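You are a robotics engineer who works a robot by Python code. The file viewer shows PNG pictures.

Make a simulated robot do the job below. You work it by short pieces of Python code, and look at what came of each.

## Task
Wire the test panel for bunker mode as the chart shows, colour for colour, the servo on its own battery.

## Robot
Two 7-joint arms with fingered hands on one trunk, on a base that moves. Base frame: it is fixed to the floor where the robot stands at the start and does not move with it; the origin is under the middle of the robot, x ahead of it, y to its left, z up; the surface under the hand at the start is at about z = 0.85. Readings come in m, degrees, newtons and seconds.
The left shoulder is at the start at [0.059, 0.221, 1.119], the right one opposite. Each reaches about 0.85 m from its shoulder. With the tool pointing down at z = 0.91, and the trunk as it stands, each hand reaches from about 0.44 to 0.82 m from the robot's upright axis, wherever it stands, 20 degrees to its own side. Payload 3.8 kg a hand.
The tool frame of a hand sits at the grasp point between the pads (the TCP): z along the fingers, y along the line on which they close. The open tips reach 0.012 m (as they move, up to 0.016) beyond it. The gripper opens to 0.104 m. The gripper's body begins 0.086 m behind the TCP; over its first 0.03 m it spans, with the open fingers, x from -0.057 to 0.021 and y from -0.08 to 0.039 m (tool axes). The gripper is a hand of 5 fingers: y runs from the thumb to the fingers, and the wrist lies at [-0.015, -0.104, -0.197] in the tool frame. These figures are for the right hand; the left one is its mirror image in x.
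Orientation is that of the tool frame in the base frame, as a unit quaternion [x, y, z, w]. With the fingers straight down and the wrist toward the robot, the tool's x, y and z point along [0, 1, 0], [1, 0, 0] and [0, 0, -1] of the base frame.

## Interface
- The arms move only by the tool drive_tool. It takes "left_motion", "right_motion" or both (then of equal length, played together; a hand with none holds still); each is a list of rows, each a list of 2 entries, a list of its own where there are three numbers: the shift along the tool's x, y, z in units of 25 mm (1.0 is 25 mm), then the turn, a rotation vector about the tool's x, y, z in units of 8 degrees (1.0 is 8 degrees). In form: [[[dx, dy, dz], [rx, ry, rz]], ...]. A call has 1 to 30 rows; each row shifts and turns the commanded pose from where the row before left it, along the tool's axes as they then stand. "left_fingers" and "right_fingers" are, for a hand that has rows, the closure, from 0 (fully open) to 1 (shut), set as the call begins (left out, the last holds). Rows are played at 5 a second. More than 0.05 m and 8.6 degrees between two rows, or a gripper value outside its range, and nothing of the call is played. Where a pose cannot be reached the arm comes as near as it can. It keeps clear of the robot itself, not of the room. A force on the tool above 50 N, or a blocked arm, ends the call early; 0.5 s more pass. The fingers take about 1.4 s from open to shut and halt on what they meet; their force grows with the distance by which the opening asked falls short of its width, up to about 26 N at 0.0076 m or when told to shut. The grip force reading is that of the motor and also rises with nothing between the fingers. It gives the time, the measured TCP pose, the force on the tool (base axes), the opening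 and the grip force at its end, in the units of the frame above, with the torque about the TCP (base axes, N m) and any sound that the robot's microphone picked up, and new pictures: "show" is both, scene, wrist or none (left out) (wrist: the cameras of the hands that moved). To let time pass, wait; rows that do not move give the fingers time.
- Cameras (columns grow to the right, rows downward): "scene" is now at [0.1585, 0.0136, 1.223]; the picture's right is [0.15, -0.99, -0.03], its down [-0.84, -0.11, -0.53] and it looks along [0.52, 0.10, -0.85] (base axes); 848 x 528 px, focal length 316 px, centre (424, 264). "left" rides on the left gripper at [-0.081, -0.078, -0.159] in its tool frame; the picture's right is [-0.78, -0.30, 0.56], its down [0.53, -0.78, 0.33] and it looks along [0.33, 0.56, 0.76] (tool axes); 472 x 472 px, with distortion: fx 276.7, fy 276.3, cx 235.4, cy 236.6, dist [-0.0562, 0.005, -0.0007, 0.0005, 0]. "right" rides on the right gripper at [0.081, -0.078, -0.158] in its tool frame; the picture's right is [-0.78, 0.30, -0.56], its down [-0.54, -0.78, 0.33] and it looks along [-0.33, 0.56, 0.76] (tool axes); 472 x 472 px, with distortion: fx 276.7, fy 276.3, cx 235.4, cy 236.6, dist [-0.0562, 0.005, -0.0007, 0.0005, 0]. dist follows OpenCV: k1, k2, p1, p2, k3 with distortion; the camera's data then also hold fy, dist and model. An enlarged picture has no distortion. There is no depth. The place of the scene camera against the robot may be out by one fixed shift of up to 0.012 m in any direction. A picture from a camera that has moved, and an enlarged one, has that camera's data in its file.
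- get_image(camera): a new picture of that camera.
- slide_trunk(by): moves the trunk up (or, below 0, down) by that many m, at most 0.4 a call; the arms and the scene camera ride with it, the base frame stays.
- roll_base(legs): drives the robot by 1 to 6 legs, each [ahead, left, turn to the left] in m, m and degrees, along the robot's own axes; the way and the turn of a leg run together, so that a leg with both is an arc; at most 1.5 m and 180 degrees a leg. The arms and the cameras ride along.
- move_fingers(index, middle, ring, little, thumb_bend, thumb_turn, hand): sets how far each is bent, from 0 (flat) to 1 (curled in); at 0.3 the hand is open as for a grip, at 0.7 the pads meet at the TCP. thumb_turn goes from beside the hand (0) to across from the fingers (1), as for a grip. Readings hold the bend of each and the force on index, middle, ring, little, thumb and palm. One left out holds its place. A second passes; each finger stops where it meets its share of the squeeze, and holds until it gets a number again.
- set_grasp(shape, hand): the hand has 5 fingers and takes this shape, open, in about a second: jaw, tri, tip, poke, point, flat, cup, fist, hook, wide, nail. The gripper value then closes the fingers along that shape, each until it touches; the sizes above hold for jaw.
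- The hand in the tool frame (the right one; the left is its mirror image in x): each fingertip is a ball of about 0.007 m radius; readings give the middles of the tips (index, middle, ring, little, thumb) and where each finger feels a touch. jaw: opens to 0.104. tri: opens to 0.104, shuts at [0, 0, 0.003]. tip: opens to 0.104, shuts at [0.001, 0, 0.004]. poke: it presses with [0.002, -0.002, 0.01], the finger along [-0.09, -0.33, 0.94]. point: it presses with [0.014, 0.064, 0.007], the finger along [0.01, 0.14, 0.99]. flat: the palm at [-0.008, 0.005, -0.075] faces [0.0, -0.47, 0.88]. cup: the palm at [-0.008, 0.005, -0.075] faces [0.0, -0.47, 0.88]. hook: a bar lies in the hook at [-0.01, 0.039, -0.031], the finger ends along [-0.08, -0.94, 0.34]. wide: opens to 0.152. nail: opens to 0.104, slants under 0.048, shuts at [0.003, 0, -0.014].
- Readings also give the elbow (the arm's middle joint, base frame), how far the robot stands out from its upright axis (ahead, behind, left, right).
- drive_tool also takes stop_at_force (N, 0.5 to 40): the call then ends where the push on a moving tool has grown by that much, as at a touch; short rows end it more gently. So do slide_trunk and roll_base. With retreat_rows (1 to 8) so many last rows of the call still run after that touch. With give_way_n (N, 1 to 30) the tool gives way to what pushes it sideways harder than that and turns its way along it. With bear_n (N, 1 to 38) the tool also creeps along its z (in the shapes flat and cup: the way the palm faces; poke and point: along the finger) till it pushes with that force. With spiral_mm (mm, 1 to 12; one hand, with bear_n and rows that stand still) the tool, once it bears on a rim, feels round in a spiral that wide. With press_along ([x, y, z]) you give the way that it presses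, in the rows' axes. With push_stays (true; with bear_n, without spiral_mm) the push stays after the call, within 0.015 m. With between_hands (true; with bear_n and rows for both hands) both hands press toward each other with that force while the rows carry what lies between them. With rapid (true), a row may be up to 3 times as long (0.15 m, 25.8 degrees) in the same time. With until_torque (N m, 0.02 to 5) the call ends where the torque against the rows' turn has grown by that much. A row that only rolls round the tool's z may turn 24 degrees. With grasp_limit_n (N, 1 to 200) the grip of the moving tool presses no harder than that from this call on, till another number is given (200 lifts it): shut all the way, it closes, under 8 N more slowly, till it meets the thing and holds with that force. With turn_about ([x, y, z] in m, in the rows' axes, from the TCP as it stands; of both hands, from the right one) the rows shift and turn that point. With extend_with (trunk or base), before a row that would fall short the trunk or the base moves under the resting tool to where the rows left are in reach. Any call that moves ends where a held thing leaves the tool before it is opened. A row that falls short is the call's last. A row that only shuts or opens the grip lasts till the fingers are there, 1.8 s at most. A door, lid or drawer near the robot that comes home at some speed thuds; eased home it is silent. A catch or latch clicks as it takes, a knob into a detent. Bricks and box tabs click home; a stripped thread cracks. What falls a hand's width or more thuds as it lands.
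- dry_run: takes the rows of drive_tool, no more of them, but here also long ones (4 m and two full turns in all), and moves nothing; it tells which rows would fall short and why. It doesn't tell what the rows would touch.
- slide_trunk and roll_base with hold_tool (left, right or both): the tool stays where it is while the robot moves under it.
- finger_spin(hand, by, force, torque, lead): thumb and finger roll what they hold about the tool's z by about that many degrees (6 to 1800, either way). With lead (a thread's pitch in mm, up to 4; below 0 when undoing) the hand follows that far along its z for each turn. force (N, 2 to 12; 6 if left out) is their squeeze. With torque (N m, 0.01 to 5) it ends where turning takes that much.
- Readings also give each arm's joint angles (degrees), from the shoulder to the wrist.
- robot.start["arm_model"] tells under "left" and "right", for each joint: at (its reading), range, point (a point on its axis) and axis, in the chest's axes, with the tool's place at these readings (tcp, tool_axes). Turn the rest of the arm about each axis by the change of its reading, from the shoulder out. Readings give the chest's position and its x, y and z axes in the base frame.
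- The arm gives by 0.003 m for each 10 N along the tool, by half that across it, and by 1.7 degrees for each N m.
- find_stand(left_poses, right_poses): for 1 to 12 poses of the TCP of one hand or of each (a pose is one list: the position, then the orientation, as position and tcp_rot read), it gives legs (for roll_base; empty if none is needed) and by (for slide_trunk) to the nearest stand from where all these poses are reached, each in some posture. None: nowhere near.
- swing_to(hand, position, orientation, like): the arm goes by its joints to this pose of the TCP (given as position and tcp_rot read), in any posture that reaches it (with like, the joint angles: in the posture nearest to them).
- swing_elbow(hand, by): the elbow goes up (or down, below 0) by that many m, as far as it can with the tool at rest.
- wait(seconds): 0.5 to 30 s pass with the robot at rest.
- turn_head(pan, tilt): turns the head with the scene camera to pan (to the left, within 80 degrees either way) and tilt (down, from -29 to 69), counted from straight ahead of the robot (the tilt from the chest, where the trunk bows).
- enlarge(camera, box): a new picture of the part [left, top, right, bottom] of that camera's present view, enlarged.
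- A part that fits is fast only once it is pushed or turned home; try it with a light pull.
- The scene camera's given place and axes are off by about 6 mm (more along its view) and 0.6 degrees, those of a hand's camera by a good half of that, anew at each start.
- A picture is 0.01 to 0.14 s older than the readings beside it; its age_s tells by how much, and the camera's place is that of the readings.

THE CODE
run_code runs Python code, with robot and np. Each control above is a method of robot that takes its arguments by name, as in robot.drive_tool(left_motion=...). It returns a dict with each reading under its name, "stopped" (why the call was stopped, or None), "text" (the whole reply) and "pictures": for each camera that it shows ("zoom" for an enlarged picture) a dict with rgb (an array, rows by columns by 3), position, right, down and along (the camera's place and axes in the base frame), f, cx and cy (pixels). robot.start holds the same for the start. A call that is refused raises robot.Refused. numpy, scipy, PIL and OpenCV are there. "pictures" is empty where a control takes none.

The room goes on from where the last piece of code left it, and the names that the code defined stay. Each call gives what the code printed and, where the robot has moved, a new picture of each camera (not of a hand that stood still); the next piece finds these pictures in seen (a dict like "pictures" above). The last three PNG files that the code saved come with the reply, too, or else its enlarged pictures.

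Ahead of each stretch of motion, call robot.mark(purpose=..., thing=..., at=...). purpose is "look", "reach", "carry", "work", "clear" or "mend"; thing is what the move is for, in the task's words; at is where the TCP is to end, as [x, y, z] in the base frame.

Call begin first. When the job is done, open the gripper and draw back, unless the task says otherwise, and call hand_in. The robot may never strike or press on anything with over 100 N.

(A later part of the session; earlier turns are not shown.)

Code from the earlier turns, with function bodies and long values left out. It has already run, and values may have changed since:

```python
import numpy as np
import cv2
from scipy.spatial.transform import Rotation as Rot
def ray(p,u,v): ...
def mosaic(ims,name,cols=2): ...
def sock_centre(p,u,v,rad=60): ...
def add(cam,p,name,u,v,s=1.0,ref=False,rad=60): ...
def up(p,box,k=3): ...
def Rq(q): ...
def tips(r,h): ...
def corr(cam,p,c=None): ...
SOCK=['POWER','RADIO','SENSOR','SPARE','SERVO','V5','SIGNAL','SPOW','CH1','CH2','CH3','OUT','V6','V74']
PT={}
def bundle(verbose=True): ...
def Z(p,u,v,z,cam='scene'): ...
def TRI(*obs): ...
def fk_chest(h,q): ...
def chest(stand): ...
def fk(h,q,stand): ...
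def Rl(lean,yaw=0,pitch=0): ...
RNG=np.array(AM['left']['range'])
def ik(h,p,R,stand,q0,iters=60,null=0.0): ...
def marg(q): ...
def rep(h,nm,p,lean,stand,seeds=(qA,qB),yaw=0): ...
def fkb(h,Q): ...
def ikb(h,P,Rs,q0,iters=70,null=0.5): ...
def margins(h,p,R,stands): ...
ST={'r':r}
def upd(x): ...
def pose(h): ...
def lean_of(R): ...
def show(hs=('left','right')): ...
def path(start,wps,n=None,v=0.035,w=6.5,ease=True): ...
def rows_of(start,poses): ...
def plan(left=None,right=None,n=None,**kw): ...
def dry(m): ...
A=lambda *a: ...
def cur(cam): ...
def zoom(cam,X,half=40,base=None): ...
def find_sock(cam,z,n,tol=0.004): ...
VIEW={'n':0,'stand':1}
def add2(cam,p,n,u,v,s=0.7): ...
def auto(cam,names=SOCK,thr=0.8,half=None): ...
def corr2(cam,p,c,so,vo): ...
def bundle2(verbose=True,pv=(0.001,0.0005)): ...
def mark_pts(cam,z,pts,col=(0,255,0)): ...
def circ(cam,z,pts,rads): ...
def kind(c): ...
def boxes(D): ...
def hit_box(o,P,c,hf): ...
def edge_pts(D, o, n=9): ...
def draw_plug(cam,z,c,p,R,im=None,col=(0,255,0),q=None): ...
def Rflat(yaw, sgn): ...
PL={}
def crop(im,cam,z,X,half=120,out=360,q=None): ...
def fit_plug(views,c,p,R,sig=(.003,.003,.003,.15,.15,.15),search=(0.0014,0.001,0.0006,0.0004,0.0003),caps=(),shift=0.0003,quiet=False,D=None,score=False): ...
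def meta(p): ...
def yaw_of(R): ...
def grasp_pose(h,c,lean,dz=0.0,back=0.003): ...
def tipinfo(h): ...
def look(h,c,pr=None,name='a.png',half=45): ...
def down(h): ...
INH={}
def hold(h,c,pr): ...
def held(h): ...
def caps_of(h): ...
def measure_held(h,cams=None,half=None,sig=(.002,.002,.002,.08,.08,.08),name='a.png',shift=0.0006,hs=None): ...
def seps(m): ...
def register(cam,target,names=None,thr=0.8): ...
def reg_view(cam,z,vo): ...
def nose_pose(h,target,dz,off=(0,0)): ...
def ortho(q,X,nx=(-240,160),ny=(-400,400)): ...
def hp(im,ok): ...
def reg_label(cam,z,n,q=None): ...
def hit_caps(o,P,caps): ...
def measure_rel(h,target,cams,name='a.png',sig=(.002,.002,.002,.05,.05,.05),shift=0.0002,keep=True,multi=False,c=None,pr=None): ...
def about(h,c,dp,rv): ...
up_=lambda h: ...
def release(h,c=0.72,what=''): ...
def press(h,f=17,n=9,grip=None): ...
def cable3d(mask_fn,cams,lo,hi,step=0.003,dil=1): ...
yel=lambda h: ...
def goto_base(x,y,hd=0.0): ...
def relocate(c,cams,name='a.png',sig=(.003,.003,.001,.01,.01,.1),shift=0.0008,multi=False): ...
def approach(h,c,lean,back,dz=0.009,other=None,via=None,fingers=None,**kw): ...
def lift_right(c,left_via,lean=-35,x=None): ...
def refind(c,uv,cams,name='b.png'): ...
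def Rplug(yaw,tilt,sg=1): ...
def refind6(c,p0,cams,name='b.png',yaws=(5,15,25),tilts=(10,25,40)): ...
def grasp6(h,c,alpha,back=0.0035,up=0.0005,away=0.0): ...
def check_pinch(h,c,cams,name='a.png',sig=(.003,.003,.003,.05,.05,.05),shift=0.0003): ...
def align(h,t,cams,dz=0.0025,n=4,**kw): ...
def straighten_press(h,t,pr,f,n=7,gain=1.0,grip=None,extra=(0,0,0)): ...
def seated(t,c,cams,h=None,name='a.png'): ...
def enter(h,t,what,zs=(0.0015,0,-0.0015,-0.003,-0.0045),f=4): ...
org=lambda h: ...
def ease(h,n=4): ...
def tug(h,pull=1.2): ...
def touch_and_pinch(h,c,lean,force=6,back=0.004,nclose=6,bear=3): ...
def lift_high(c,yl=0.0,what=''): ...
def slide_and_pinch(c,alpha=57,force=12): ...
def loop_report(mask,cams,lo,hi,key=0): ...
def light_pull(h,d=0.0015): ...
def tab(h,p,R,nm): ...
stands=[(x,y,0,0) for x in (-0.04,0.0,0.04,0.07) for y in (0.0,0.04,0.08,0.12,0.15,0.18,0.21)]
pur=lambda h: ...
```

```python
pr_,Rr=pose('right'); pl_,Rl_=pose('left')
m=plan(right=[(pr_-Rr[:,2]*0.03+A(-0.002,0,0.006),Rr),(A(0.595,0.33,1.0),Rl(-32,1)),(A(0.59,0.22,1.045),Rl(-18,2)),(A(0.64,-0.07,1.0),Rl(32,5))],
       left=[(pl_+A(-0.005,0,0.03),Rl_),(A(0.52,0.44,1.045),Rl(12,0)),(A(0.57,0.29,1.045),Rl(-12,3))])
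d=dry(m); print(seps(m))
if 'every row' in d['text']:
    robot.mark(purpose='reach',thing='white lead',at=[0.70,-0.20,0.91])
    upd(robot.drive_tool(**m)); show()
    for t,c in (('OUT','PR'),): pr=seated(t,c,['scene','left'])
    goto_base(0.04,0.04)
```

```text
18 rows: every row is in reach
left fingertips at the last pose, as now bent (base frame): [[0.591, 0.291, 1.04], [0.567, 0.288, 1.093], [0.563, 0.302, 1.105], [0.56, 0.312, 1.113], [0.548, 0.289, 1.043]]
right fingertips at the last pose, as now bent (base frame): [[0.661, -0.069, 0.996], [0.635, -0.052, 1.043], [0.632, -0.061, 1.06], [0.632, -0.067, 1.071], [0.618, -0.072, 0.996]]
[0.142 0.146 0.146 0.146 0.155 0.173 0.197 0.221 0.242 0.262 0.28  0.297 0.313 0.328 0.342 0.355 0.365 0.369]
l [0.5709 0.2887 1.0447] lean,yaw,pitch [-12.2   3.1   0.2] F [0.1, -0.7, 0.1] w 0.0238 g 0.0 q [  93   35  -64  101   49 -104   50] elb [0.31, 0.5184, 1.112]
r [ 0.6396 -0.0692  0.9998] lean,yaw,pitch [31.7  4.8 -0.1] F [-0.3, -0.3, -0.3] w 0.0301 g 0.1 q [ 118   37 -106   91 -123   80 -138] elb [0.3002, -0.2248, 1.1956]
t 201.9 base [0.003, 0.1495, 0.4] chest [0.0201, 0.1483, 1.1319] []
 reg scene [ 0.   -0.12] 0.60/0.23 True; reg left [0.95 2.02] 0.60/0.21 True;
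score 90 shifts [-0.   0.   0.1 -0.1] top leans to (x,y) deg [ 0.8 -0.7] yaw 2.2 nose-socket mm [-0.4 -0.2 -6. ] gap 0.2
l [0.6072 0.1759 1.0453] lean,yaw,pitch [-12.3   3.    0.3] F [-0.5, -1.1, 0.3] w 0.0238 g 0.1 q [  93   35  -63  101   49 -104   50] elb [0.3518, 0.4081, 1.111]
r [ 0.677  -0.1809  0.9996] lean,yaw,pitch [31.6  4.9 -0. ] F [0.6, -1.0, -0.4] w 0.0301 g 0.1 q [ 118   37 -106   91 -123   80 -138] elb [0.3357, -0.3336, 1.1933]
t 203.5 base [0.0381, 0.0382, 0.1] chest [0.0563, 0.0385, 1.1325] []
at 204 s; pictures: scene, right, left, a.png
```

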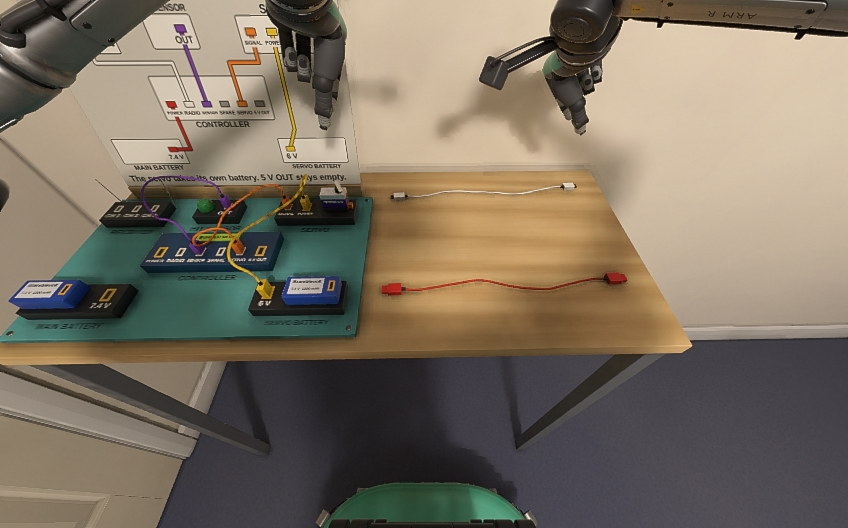

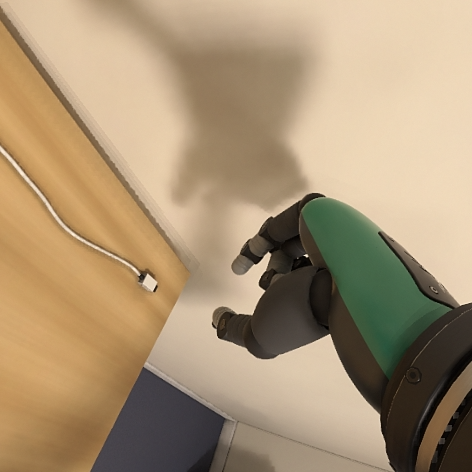

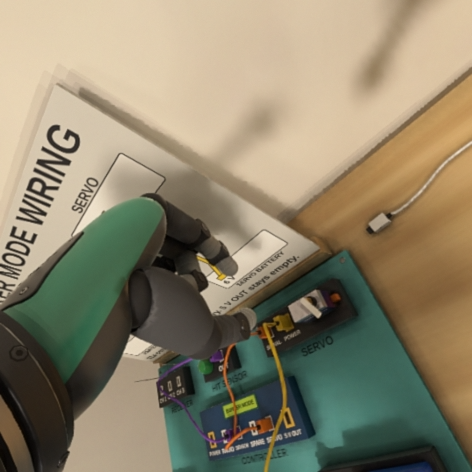

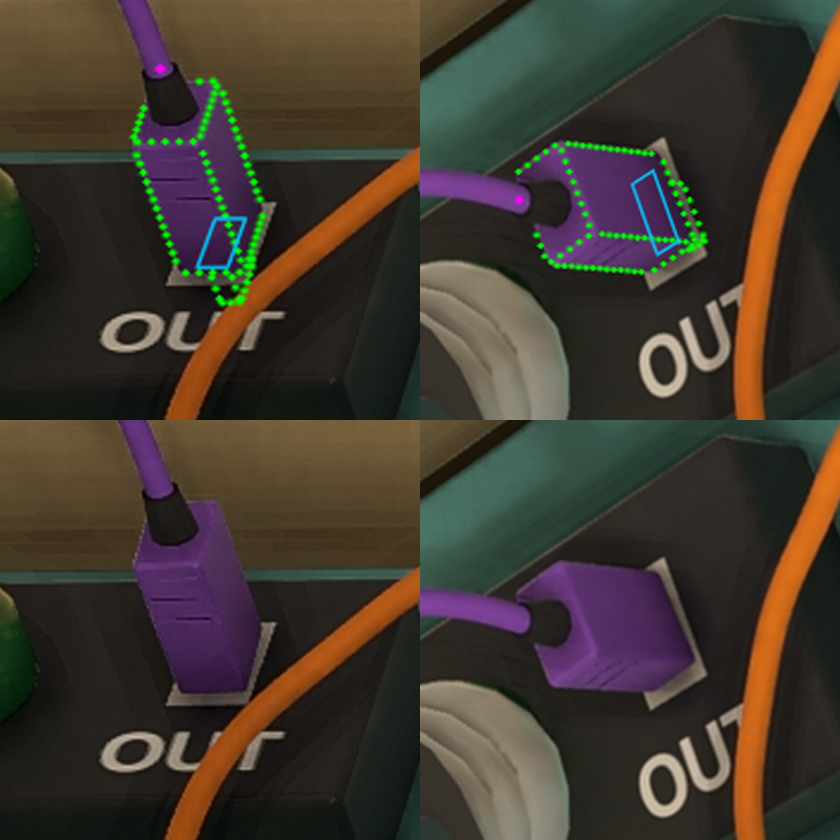

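```python
print(list(PT), SOCK, VIEW)
print({k:(np.round(v[0],4).tolist(),round(yaw_of(v[1]),1)) for k,v in PL.items()})
relocate('WR',['right','scene'],'a.png',sig=(.004,.004,.002,.01,.01,.1),multi=True)
relocate('WL',['left','scene'],'b.png',sig=(.004,.004,.002,.01,.01,.1),multi=True)
```

```text
['CH1', 'CH2', 'CH3', 'OUT', 'POWER', 'RADIO', 'SENSOR', 'SERVO', 'SIGNAL', 'SPARE', 'SPOW', 'V5', 'V6', 'V74', 'bOL', 'bOR', 'bPL', 'bPR', 'bRL', 'bRR', 'bWL', 'bWR', 'bYL', 'bYR', 'scrFR', 'scrNL', 'scrNR'] ['POWER', 'RADIO', 'SENSOR', 'SPARE', 'SERVO', 'V5', 'SIGNAL', 'SPOW', 'CH1', 'CH2', 'CH3', 'OUT', 'V6', 'V74'] {'n': 0, 'stand': 4}
{'YL': ([0.4081, 0.0862, 0.8537], 5.3), 'RL': ([0.4608, 0.094, 0.8537], 3.9), 'PL': ([0.5315, 0.111, 0.8585], -1.1), 'OL': ([0.6008, 0.1005, 0.86], 3.7), 'WL': ([0.6708, 0.0982, 0.8544], 6.3), 'YR': ([0.4299, -0.2451, 0.8537], 4.0), 'RR': ([0.4826, -0.2361, 0.8538], 4.2), 'PR': ([0.5316, -0.2185, 0.8558], -0.8), 'OR': ([0.6444, -0.2451, 0.8556], 6.3), 'WR': ([0.7039, -0.2298, 0.8544], 5.4)}
WR score 128 moved [0.2 0.7 1.2] [ 0.7041 -0.2291  0.8555] yaw 5.9 shifts [ 0.5 -1.1  0.7  0.7]
WL score 126 moved [-2.3 -0.5  3.1] [0.6686 0.0976 0.8575] yaw 6.1 shifts [-1.2 -0.7  0.3  0.8]
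at 204 s; pictures: a.png, b.png
```

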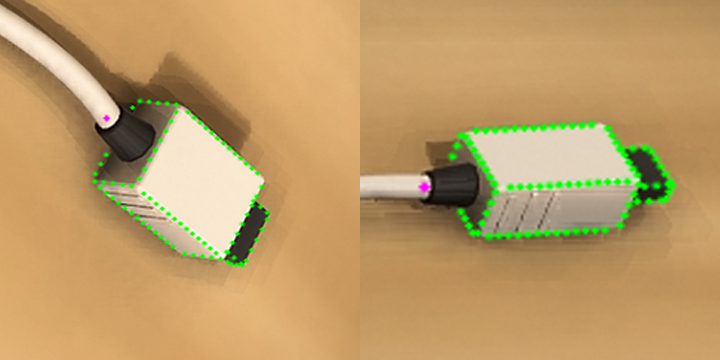

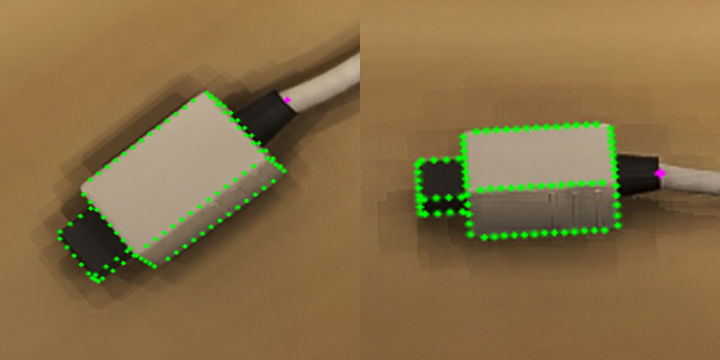

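```python
g=grasp_pose('right','WR',50,0.055,0.004)
robot.mark(purpose='reach',thing='white lead, right plug',at=grasp_pose('right','WR',56,0,0.003)[0].tolist())
m=plan(right=[g],v=0.025,w=5); d=dry(m)
if 'every row' in d['text']:
    upd(robot.drive_tool(**m)); show(['right'])
    relocate('WR',['right','scene'],'b.png',multi=True)
    approach('right','WR',56,0.003)
```

```text
6 rows: every row is in reach
right fingertips at the last pose, as now bent (base frame): [[0.723, -0.221, 0.913], [0.695, -0.191, 0.953], [0.692, -0.194, 0.971], [0.692, -0.197, 0.984], [0.681, -0.225, 0.914]]
r [ 0.7037 -0.2191  0.9159] lean,yaw,pitch [50.   5.7 -0.3] F [0.5, -0.4, -0.3] w 0.0301 g 0.1 q [ 110   30 -117   84 -139   79 -136] elb [0.3585, -0.303, 1.1604]
t 205.3 base [0.0379, 0.0387, 0.1] chest [0.0564, 0.0399, 1.132] []
WR score 121 moved [-0.6  0.8  0.2] [ 0.7035 -0.2283  0.8557] yaw 5.6 shifts [ 0.2 -0.7  0.6  0.3]
r [ 0.6994 -0.2228  0.8699] lean,yaw,pitch [56.2  5.6  0.1] F [0.3, 0.2, 0.0] w 0.0301 g 0.1 q [ 105   26 -121   80 -144   80 -133] elb [0.3687, -0.2862, 1.136]
t 206.6 base [0.0379, 0.0387, 0.1] chest [0.0565, 0.0399, 1.132] []
err [-0.003  -0.0003  0.0011]
at 207 s; pictures: scene, right, b.png, a.png
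```

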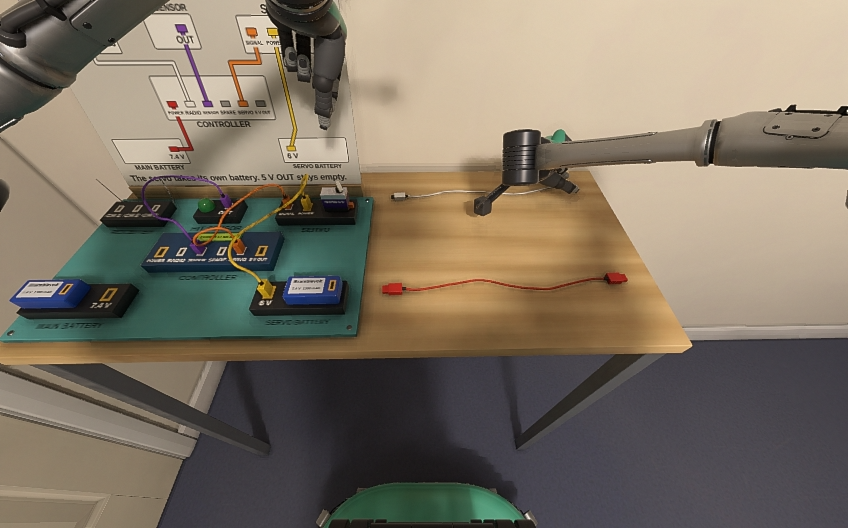

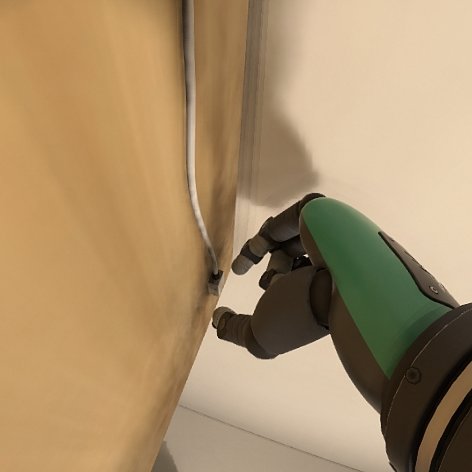

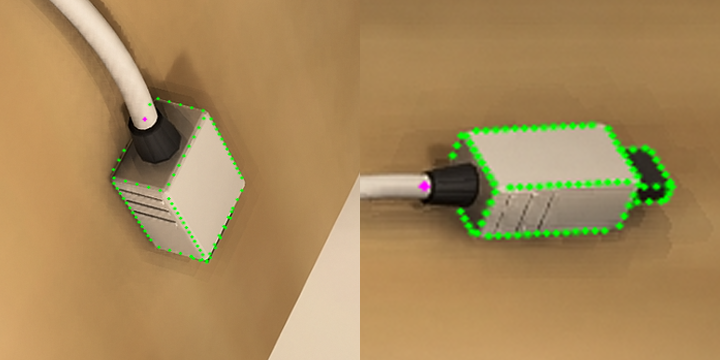

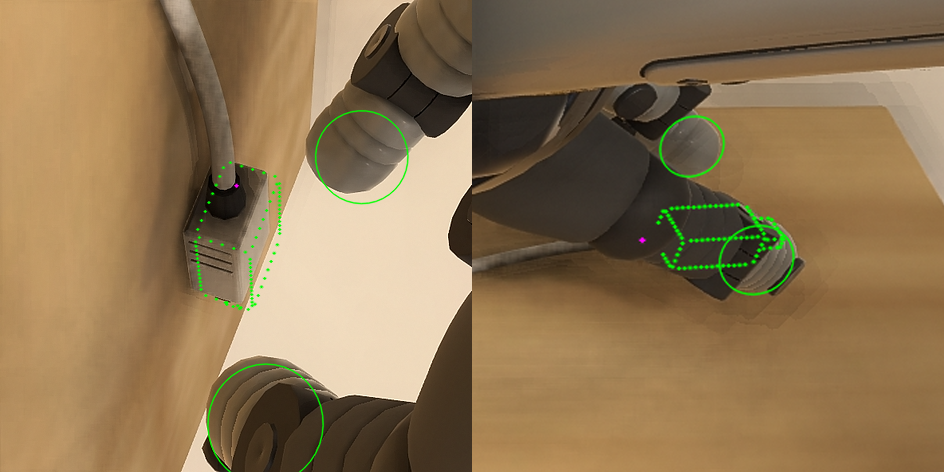

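```python
if touch_and_pinch('right','WR',56,6,0.003):
    PL['WR']=held('right'); check_pinch('right','WR',['right','scene'],shift=0.0006)
```

```text
STOPPED: stopped in row 5 (right hand): the force on the tool changed by as much as was asked; the commanded pose now lies on the row's line, as far along as the tool got
err [ 0.0016  0.0003 -0.0003]
right index [ 0.7167 -0.2218  0.8579] thumb [ 0.692  -0.2238  0.8584] tool [0.0008, 0.0127, 0.0016] [0.0007, -0.0121, 0.001] ff [4.6, 0.0, 0.1, 0.0, 2.9, 0.1] T [-0.05, -0.04, 0.03] [('right_touch', [[0.0023, 0.01, 0.0061], None, None, None, [0.0013, -0.0061, 0.0019]])]
r [ 0.7025 -0.2237  0.8604] lean,yaw,pitch [56.2  5.6  0.1] F [0.2, 0.3, 1.6] w 0.0153 g 3.9 q [ 104   25 -122   78 -144   79 -132] elb [0.3709, -0.283, 1.1307]
t 210.1 base [0.0379, 0.0387, 0.1] chest [0.0561, 0.0402, 1.132] []
right index [ 0.7144 -0.2254  0.857 ] thumb [ 0.6903 -0.2269  0.8592] tool [0.0012, 0.0117, 0.0043] [-0.0001, -0.0124, 0.0023] ff [5.1, 0.1, 0.1, 0.0, 3.4, 0.0] T [0.02, -0.01, 0.02] [('right_touch', [[0.0025, 0.0087, 0.0054], None, None, None, [-0.0001, -0.0058, 0.0027]])]
WR fit moved [ 2.4 -3.9 -0.7] [4.7 3.9 1.7] shifts [-0.4 -0.1  0.1 -0.2] cost 9/89 score 43
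pinch in plug frame (along, across, up) mm [-6.7 -2.1  3.3]
at 210 s; pictures: scene, right, a.png
```

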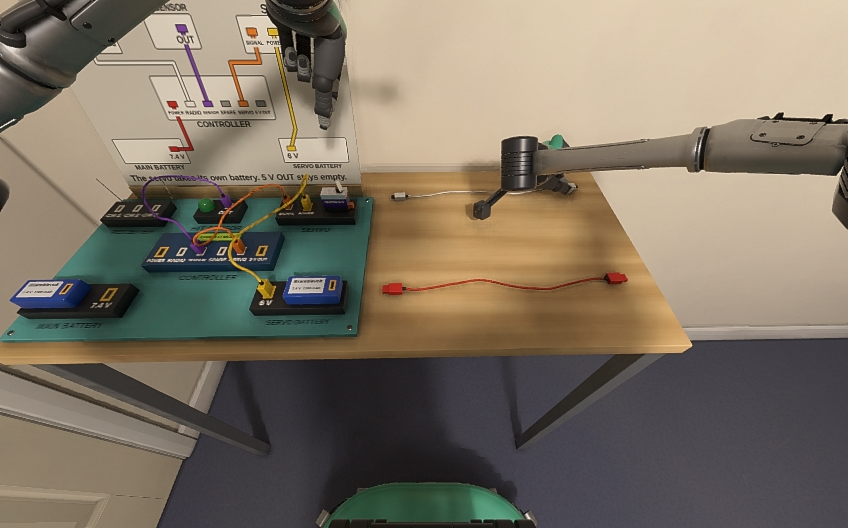

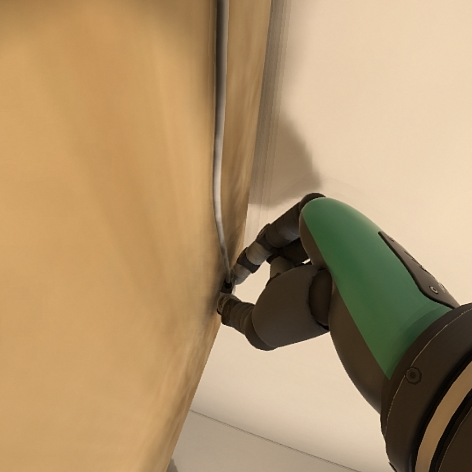

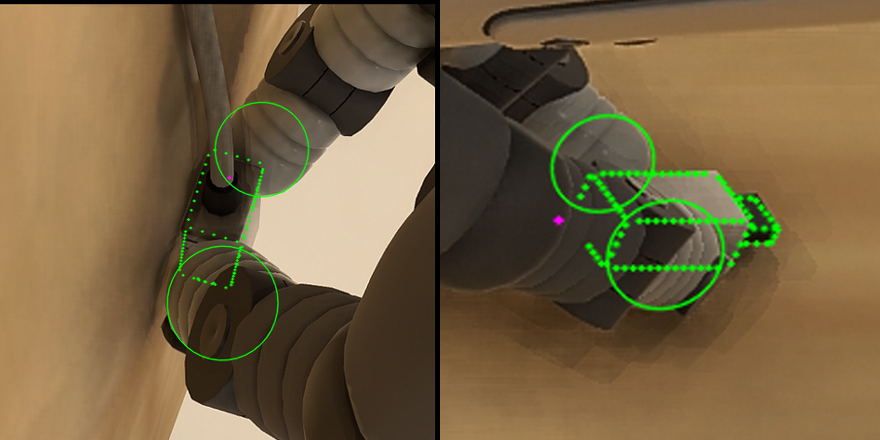

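```python
p,R=PL['WR']; t=tips(ST['r'],'right'); mid=(t[0]+t[4])/2
zs=zoom('scene',p,44); o=corr('scene',zs)['position']; d=(p-o)/np.linalg.norm(p-o)
k=((mid-p)@R[:,1])/(d@R[:,1]); p2=p+d*k; print(p2,'pinch',np.round(R.T@(mid-p2)*1000,1))
PL['WR']=(p2,R); check_pinch('right','WR',['right','scene'],sig=(.001,.002,.002,.05,.05,.05),shift=0.0012)
zr=zoom('right',p,40); mosaic([cv2.convertScaleAbs(crop(zr['rgb'],'right',zr,p,140,560),alpha=1.9),cv2.convertScaleAbs(crop(zs['rgb'],'scene',zs,p,70,560),alpha=1.5)],'b.png')
```

```text
[ 0.7029 -0.2311  0.8557] pinch [-5.1  0.   2. ]
WR fit moved [ 0.1  0.4 -0.6] [-4.3 -3.  -1.5] shifts [-0.1 -0.4  0.3 -0.2] cost 4/99 score 58
pinch in plug frame (along, across, up) mm [-4.6 -0.1  3. ]
at 210 s; pictures: a.png, b.png
```

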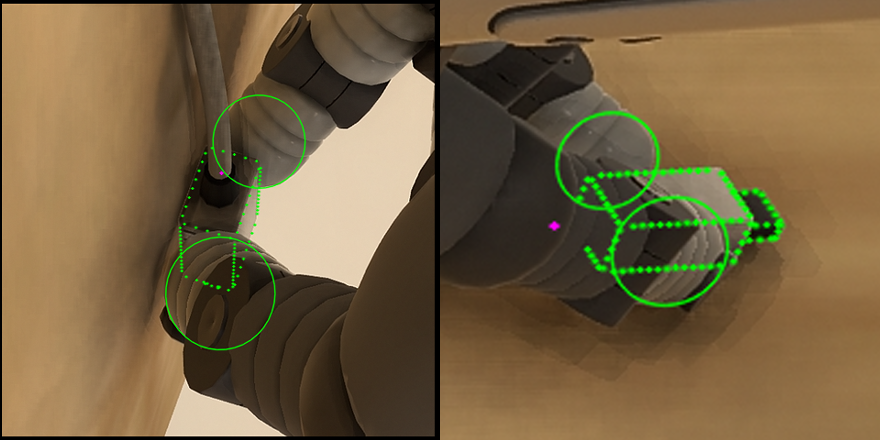

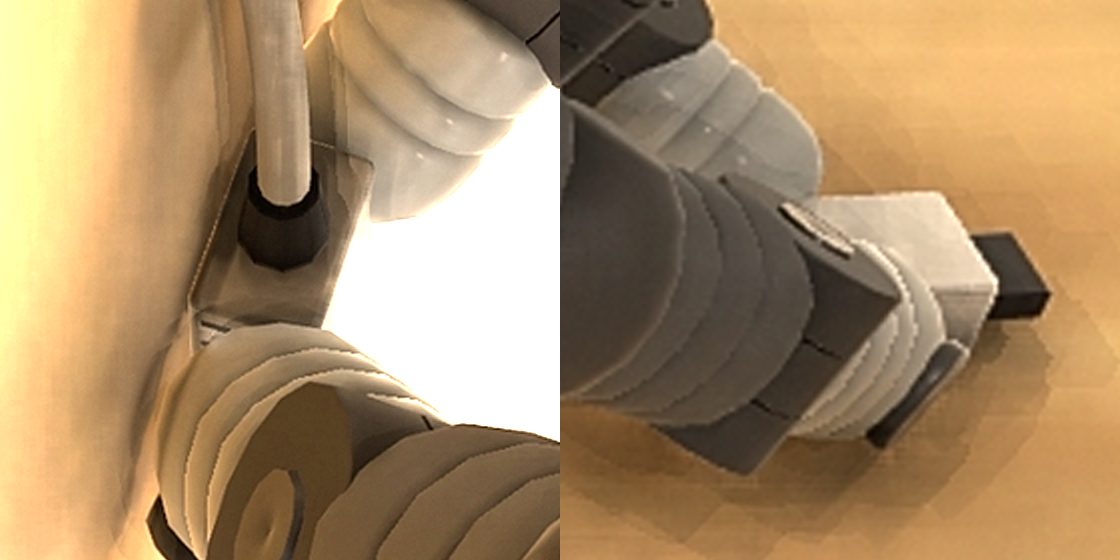

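```python
hold('right','WR',PL['WR'])
s=cur('scene'); l=cur('left')
print('scene bottom corner',Z(s,361,183,0.875),Z(s,362,192,0.852))
print('TRI bottom',TRI(('scene',s,360,184),('left',l,284,223)))
for uv in ((56,86),(170,155)):
    o,d=ray(corr('left',l),*uv); 
    # intersect with the plane through the scene camera and the chart's right edge
    o1,d1=ray(corr('scene',s),360,184); _,d2=ray(corr('scene',s),349,60); n=np.cross(d1,d2); print(o+d*((o1-o)@n)/(d@n))
mosaic([l,s],'a.png',2)
```

```text
scene bottom corner [0.684  0.1705 0.875 ] [0.6868 0.1724 0.852 ]
TRI bottom (array([0.7617, 0.2059, 0.8262]), [0.01777027562339015, 0.017770275623390102])
[0.7143 0.1544 1.1729]
[0.7049 0.159  1.0934]
at 210 s; pictures: a.png
```

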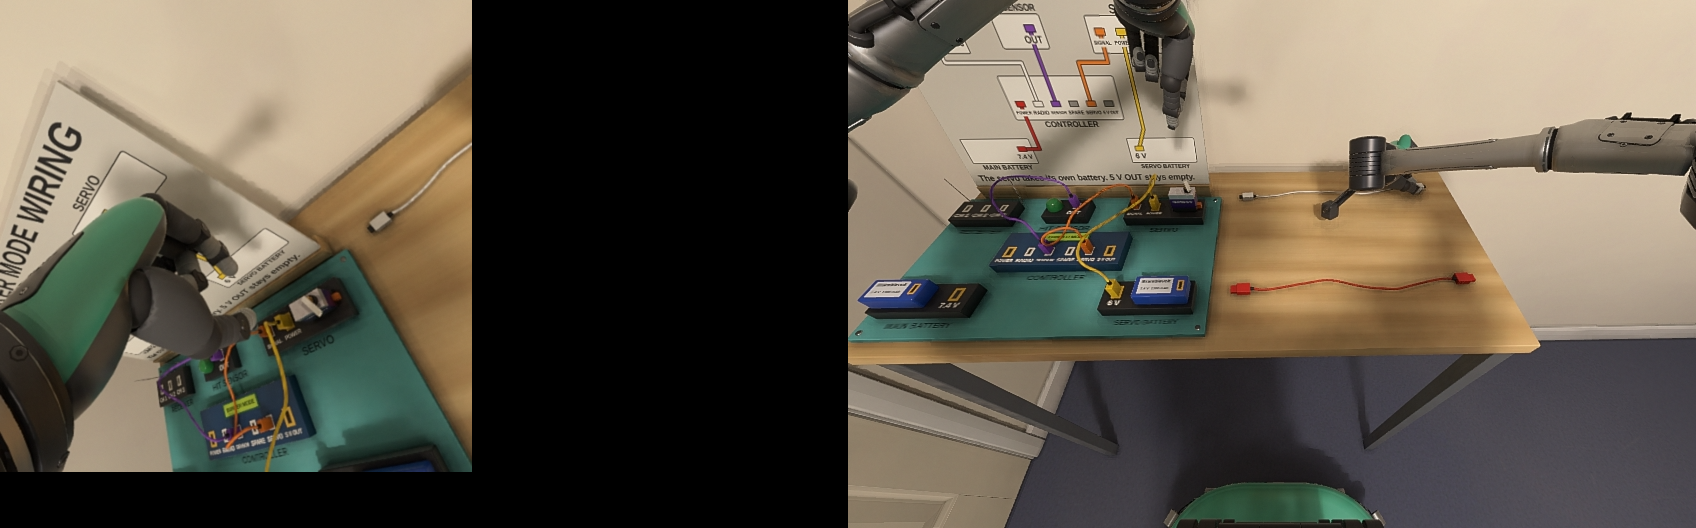

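```python
p,R=pose('right'); pl=PL['WL'][0]; d=p-pl; d[2]=0; print('span',np.linalg.norm(d)); d/=np.linalg.norm(d); y0=lean_of(R)[1]
e=pl+d*0.231; e[2]=1.02; mid=pl+d*0.288; mid[2]=0.95
robot.mark(purpose='carry',thing='white lead',at=e.tolist())
m=plan(right=[(p+A(0,0.003,0.018),Rl(50,y0)),(mid,Rl(8,y0)),(e,Rl(-35,2))],left=[(A(0.612,0.125,1.015),Rl(-20,5)),(A(0.639,0.103,0.952),Rl(-30,6))]); dd=dry(m)
if 'every row' in dd['text']:
    upd(robot.drive_tool(**m,left_fingers=0.68)); show(); tipinfo('right')
    vs=measure_held('right',['right','scene','left'] ,sig=(.003,.003,.003,.15,.15,.15))
    zs=zoom('scene',pl,44); zl=zoom('left',pl,40); mosaic([zl,zs],'b.png',2)
```

```text
span 0.3231284110356133
17 rows: every row is in reach
left fingertips at the last pose, as now bent (base frame): [[0.66, 0.107, 0.947], [0.638, 0.087, 0.997], [0.633, 0.097, 1.012], [0.63, 0.104, 1.024], [0.617, 0.102, 0.95]]
right fingertips at the last pose, as now bent (base frame): [[0.705, -0.13, 1.016], [0.692, -0.174, 1.061], [0.691, -0.191, 1.057], [0.691, -0.204, 1.055], [0.681, -0.132, 1.016]]
l [0.6395 0.1019 0.9534] lean,yaw,pitch [-30.1   5.7   0.1] F [0.3, 0.6, 0.6] w 0.0331 g 0.1 q [  93   12  -81   79   36 -106   52] elb [0.3857, 0.2927, 1.0977]
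r [ 0.6911 -0.1331  1.0188] lean,yaw,pitch [-35.    1.9  -0. ] F [0.2, 0.0, -0.3] w 0.014 g 2.9 q [ 101   53  -85   83  -80   48 -143] elb [0.2928, -0.3956, 1.1368]
t 214.0 base [0.0379, 0.0387, 0.1] chest [0.0564, 0.0382, 1.1329] []
right index [ 0.7037 -0.1304  1.0168] thumb [ 0.6783 -0.1317  1.0159] tool [0.0007, 0.0127, 0.0029] [-0.0002, -0.0127, 0.0034] ff [1.8, 0.0, 0.0, 0.0, 1.7, 0.1] T [0.02, 0.0, 0.03] [('right_touch', [[0.0012, 0.0071, 0.0039], None, None, None, [-0.0006, -0.006, 0.0031]])]
WR fit moved [-1.  -0.2 -0.9] [-10.1  -4.2  -0.3] shifts [ 0.6  0.7 -0.9 -0.4 -0.  -0. ] cost 7/197 score 49
plug [ 0.6897 -0.1279  1.011 ] axis [ 0.0764 -0.1469 -0.9862] wide [0.9964 0.0472 0.0701] nose [ 0.691  -0.1303  0.995 ] in tool [-0.0002 -0.0012  0.0094]
at 214 s; pictures: scene, right, left, a.png, b.png
```

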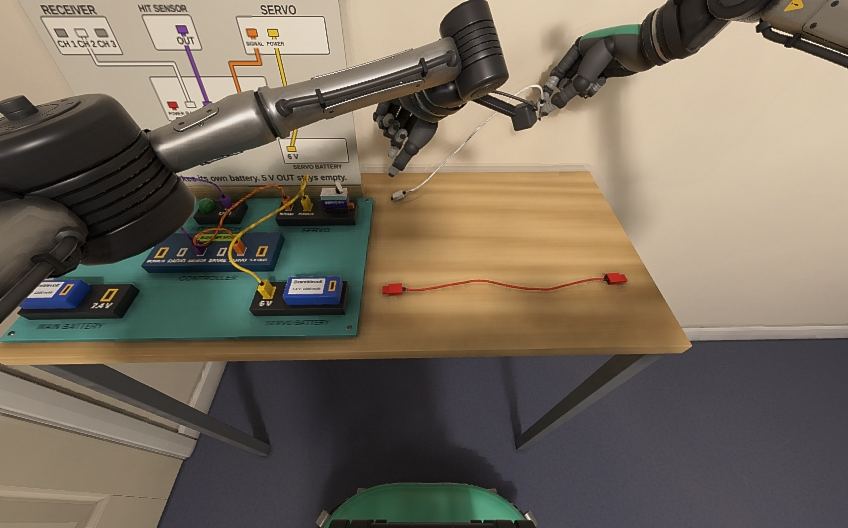

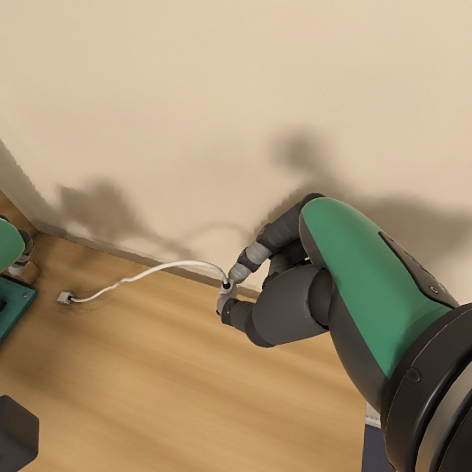

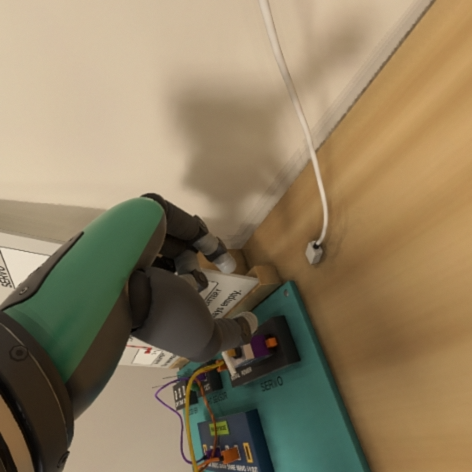

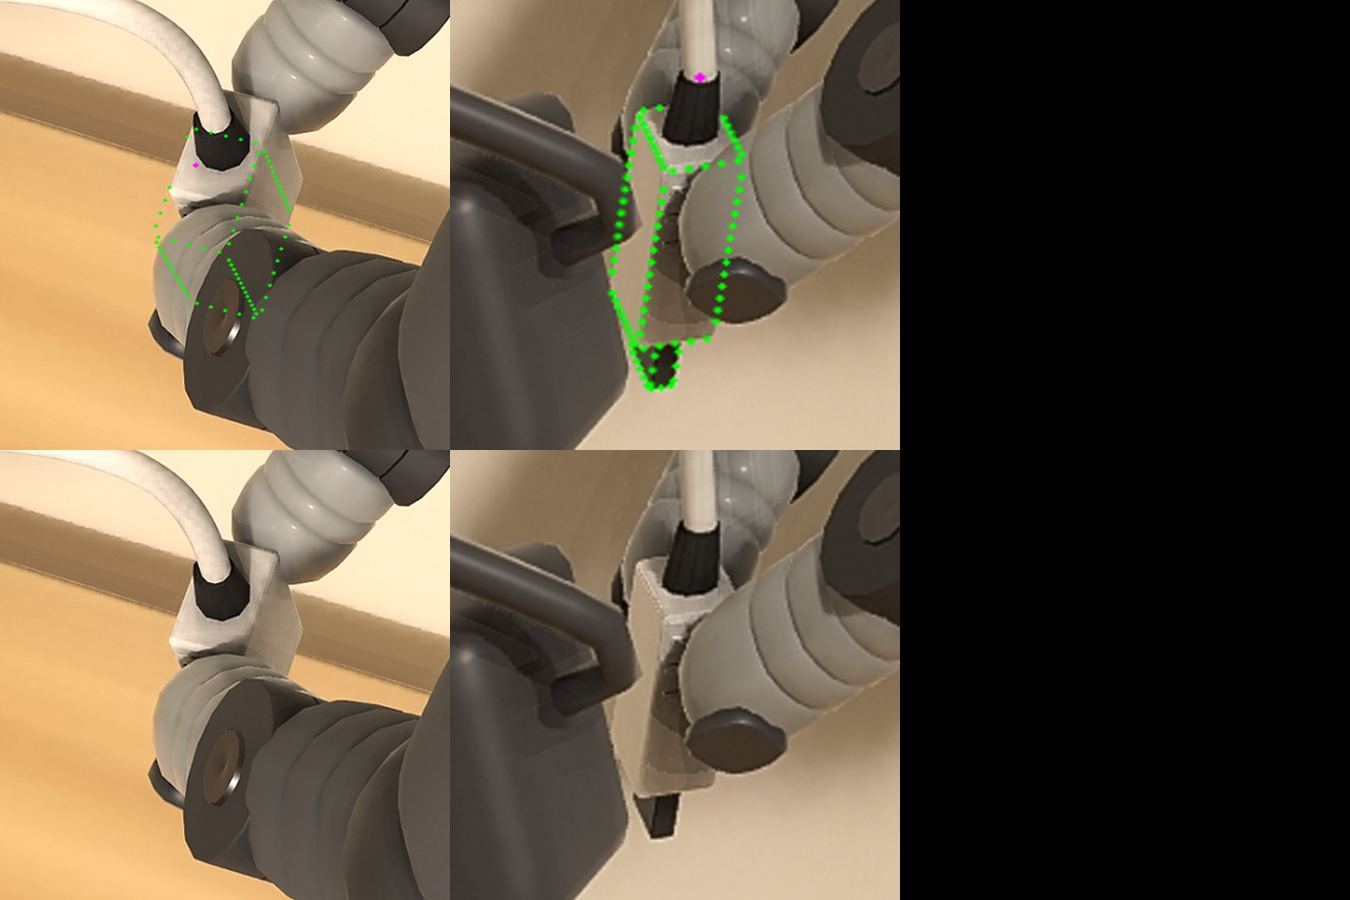

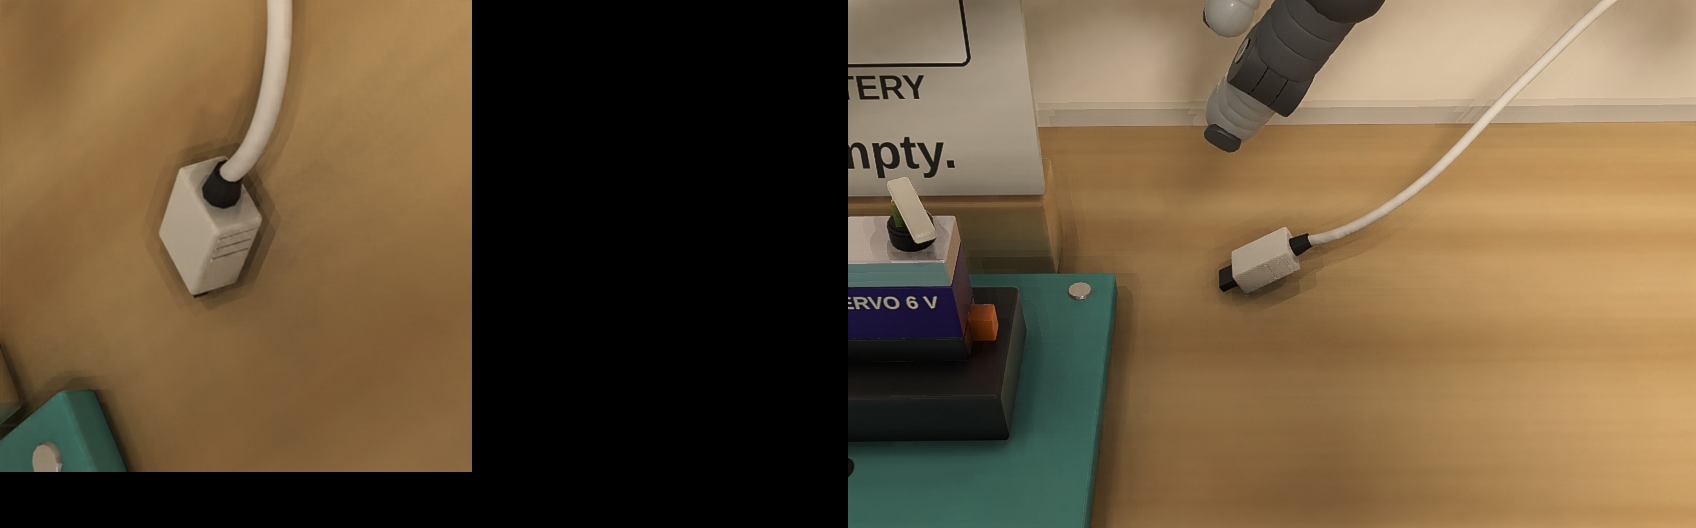

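```python
def held_multi(h,cams,name='a.png',shift=0.0008):
    c=INH[h][0]; p0,R0_=held(h); vs=[(cam,zoom(cam,p0,44 if cam=='scene' else 40)) for cam in cams]; best=None; caps=caps_of(h); pt,Rt=pose(h)
    for dp in (A(0,0,0),Rt[:,1]*0.002,-Rt[:,1]*0.002,A(0,0,0.002),A(0.002,-0.002,0.002),A(0,-0.002,0),A(0,0.002,0)):
        for rz in (0,-12,12):
            f=fit_plug(vs,c,p0+dp,Rot.from_rotvec(R0_[:,0]*np.radians(rz)).as_matrix()@R0_,sig=(.003,.003,.003,.2,.2,.2),caps=caps,shift=shift,search=(.002,.0014,.001,.0006,.0003),quiet=True,score=True)
            if best is None or f[2]>best[2]: best=f; sh=ST['shifts']
    p,R,s=best; hold(h,c,(p,R)); ims=[]; ims2=[]
    for k,(cam,z) in enumerate(vs):
        q=corr(cam,z); sc=q['f']/((p-q['position'])@q['along']); q['cx']+=sh[2*k]*sc; q['cy']+=sh[2*k+1]*sc
        ims.append(crop(draw_plug(cam,z,c,p,R,q=q),cam,z,p,sc*0.024,420,q))
    mosaic(ims,name,len(ims)); t=tips(ST['r'],h)
    print('score %.0f'%s,'shifts',np.round(sh*1000,1),'plug',p,'axis',R[:,0],'wide',R[:,1],'index',np.round(R.T@(t[0]-p)*1000,1),'thumb',np.round(R.T@(t[4]-p)*1000,1))
held_multi('right',['right','scene'])
print(lean_of(nose_pose('right','RADIO',0)[1]))
p0=TRI(('left',zl,210,226),('scene',zs,1265-848,260))[0]; print(p0)
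refind6('WL',p0,['left','scene','right'],yaws=(0,10,20),tilts=(15,30))
```

```text
score 65 shifts [ 0.3 -0.6 -0.1  0.6] plug [ 0.6939 -0.1282  1.0101] axis [ 0.058  -0.1452 -0.9877] wide [0.9978 0.0404 0.0527] index [-5.8 10.1  3.5] thumb [ -6.2 -15.3   3.8]
[-43.4   1.4   3. ]
[0.6729 0.1012 0.8574]
WL score 171 [0.6714 0.0996 0.8598] yaw 6.4 tilt 26.3 roll 0.0 shifts [-0.7 -0.7 -1.2  1.2  0.7 -0.5]
at 214 s; pictures: a.png, b.png
```

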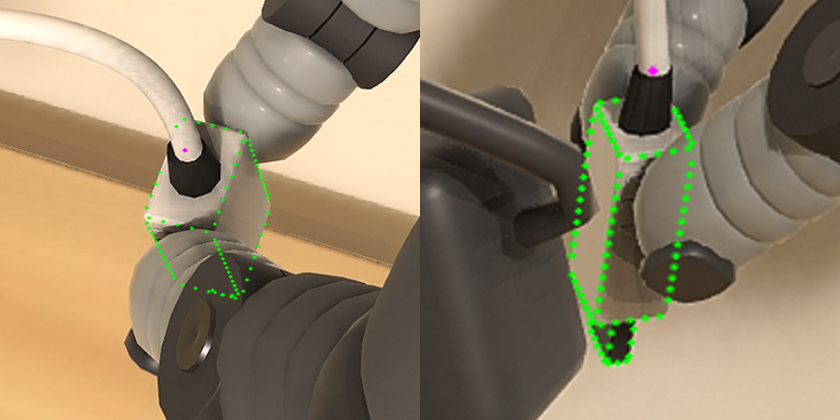

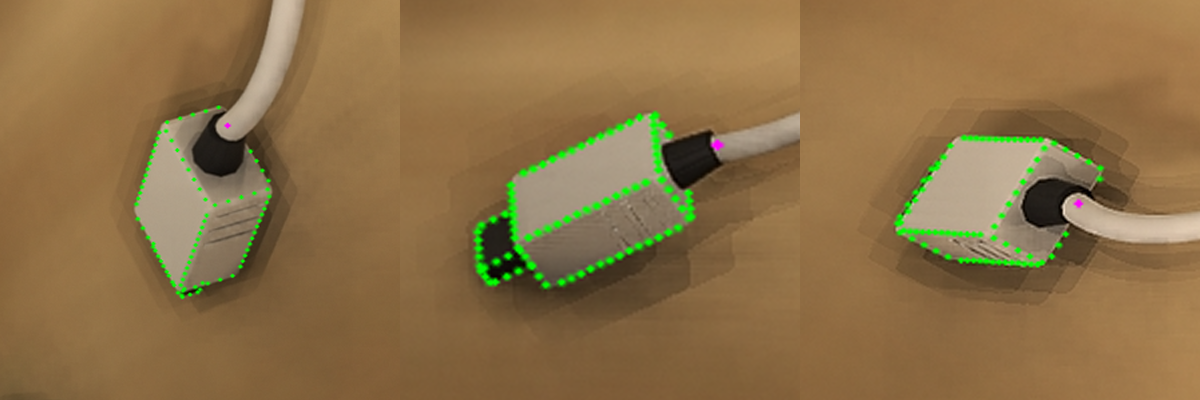

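```python
g=grasp6('left','WL',63,away=0.007); print(g[0],lean_of(g[1]))
m=plan(left=[(g[0]+A(-0.004,0,0.028),g[1]),g],right=[pose('right')],n=8); d=dry(m)
if 'every row' in d['text']:
    robot.mark(purpose='reach',thing='white lead, left plug',at=grasp6('left','WL',63)[0].tolist())
    upd(robot.drive_tool(**m,right_fingers=1.0,grasp_limit_n=9)); show(); tipinfo('right'); print('err',pose('left')[0]-g[0])
    check_pinch('left','WL',['left','scene'])
```

```text
[0.6732 0.0907 0.8704] [-36.7   6.4   0. ]
8 rows: every row is in reach
left fingertips at the last pose, as now bent (base frame): [[0.697, 0.097, 0.866], [0.672, 0.071, 0.913], [0.667, 0.078, 0.929], [0.665, 0.084, 0.94], [0.649, 0.091, 0.867]]
right fingertips at the last pose, as now bent (base frame): [[0.706, -0.13, 1.016], [0.691, -0.17, 1.057], [0.69, -0.188, 1.053], [0.689, -0.202, 1.051], [0.681, -0.131, 1.015]]
l [0.6727 0.0903 0.8709] lean,yaw,pitch [-36.3   6.4  -0. ] F [0.3, -0.3, -1.1] w 0.0331 g 0.0 q [ 88   1 -87  60  30 -98  50] elb [0.3841, 0.237, 1.0656]
r [ 0.6915 -0.1331  1.0183] lean,yaw,pitch [-35.    1.9   0.2] F [0.0, 0.1, 0.7] w 0.0152 g 4.5 q [ 102   53  -84   83  -80   49 -143] elb [0.2956, -0.399, 1.1297]
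t 216.7 base [0.0379, 0.0387, 0.1] chest [0.0589, 0.0411, 1.1271] []
right index [ 0.7041 -0.1304  1.0163] thumb [ 0.6793 -0.1322  1.0163] tool [0.0007, 0.0127, 0.0029] [-0.0001, -0.0122, 0.0024] ff [2.4, 0.0, 0.0, 0.0, 2.5, 0.0] T [-0.02, -0.02, -0.01] [('right_touch', [[0.0008, 0.0073, 0.0039], None, None, None, [-0.0002, -0.0041, 0.0014]])]
err [-0.0005 -0.0004  0.0005]
WL fit moved [-0.6  1.3 -0.6] [0.1 0.4 0.1] shifts [-0.3 -0.2  0.   0.4] cost 4/150 score 89
pinch in plug frame (along, across, up) mm [-12.3  -0.8   3.7]
at 217 s; pictures: scene, left, a.png
```

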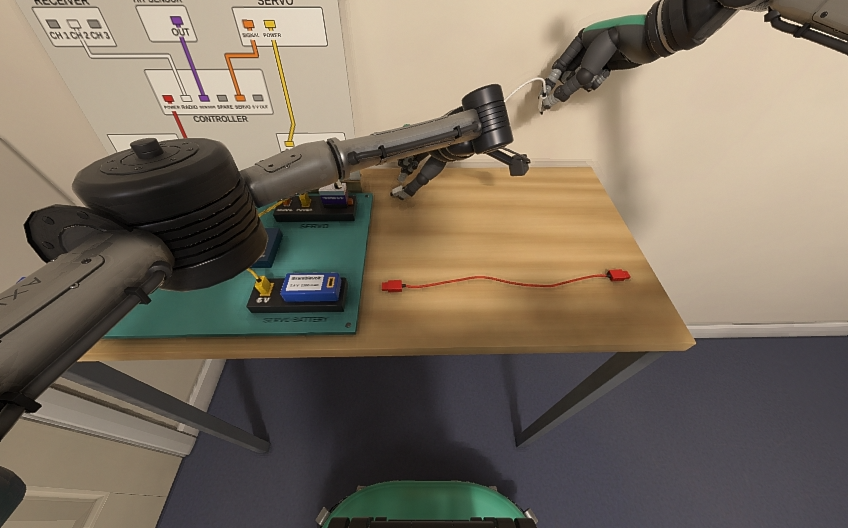

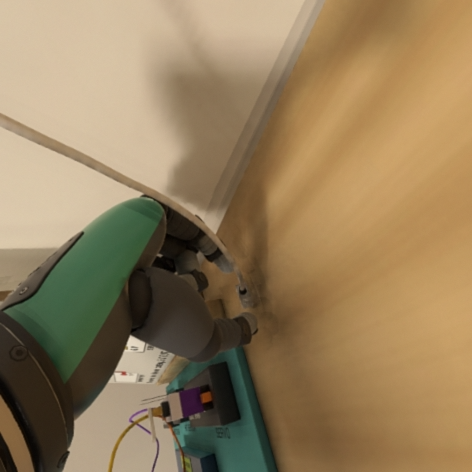

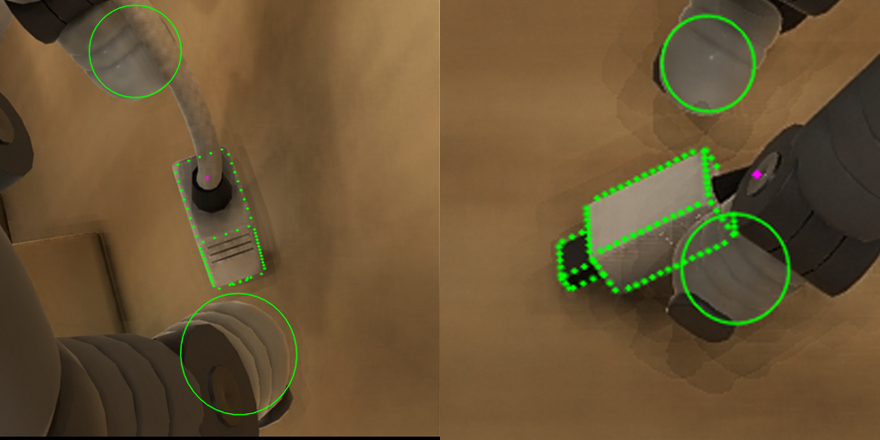

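```python
ok=slide_and_pinch('WL',63,12); print(ok); tipinfo('right')
```

```text
err [0.0008 0.0007 0.0003]
left index [0.6964 0.1006 0.8622] thumb [0.6494 0.0945 0.8627] tool [-0.0004, 0.0238, 0.0035] [-0.001, -0.0236, 0.0029] ff [0.0, 0.0, 0.0, 0.0, 0.1, 0.0] T [-0.04, 0.02, -0.01] []
WL fit moved [ 2.   0.2 -1.1] [ 0.3  0.  -1.1] shifts [-0.7 -0.3  0.1  0.7] cost 10/145 score 65
pinch in plug frame (along, across, up) mm [-5.1  0.3  2.4]
l [0.6731 0.0962 0.8656] lean,yaw,pitch [-36.8   6.3   0.5] F [-0.5, -0.1, -0.2] w 0.0109 g 11.5 q [ 88   2 -87  60  30 -98  50] elb [0.3814, 0.2421, 1.0607]
t 219.9 base [0.0379, 0.0387, 0.1] chest [0.0589, 0.0411, 1.1271] []
left index [0.6858 0.0989 0.8616] thumb [0.6644 0.0972 0.8647] tool [-0.0013, 0.013, 0.0039] [0.001, -0.0085, 0.002] ff [11.3, 0.1, 0.1, 0.0, 11.2, 0.1] T [-0.01, 0.0, 0.0] [('left_touch', [[-0.0014, 0.0087, 0.0029], None, None, None, [0.0002, -0.0039, 0.0032]])]
WL fit moved [ 0.8 -0.7  1. ] [-0.7  1.1  1.8] shifts [ 0.1  0.1 -0.  -0.2] cost 3/86 score 45
pinch in plug frame (along, across, up) mm [-4.1 -1.1  2.6]
True
right index [ 0.7041 -0.1304  1.0163] thumb [ 0.6793 -0.1322  1.0163] tool [0.0007, 0.0127, 0.0029] [-0.0001, -0.0122, 0.0024] ff [2.6, 0.0, 0.1, 0.0, 2.5, 0.0] T [-0.02, -0.05, -0.02] [('right_touch', [[0.001, 0.0082, 0.0035], None, None, None, [-0.0009, -0.004, 0.0028]])]
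at 220 s; pictures: scene, left, b.png, a.png
```

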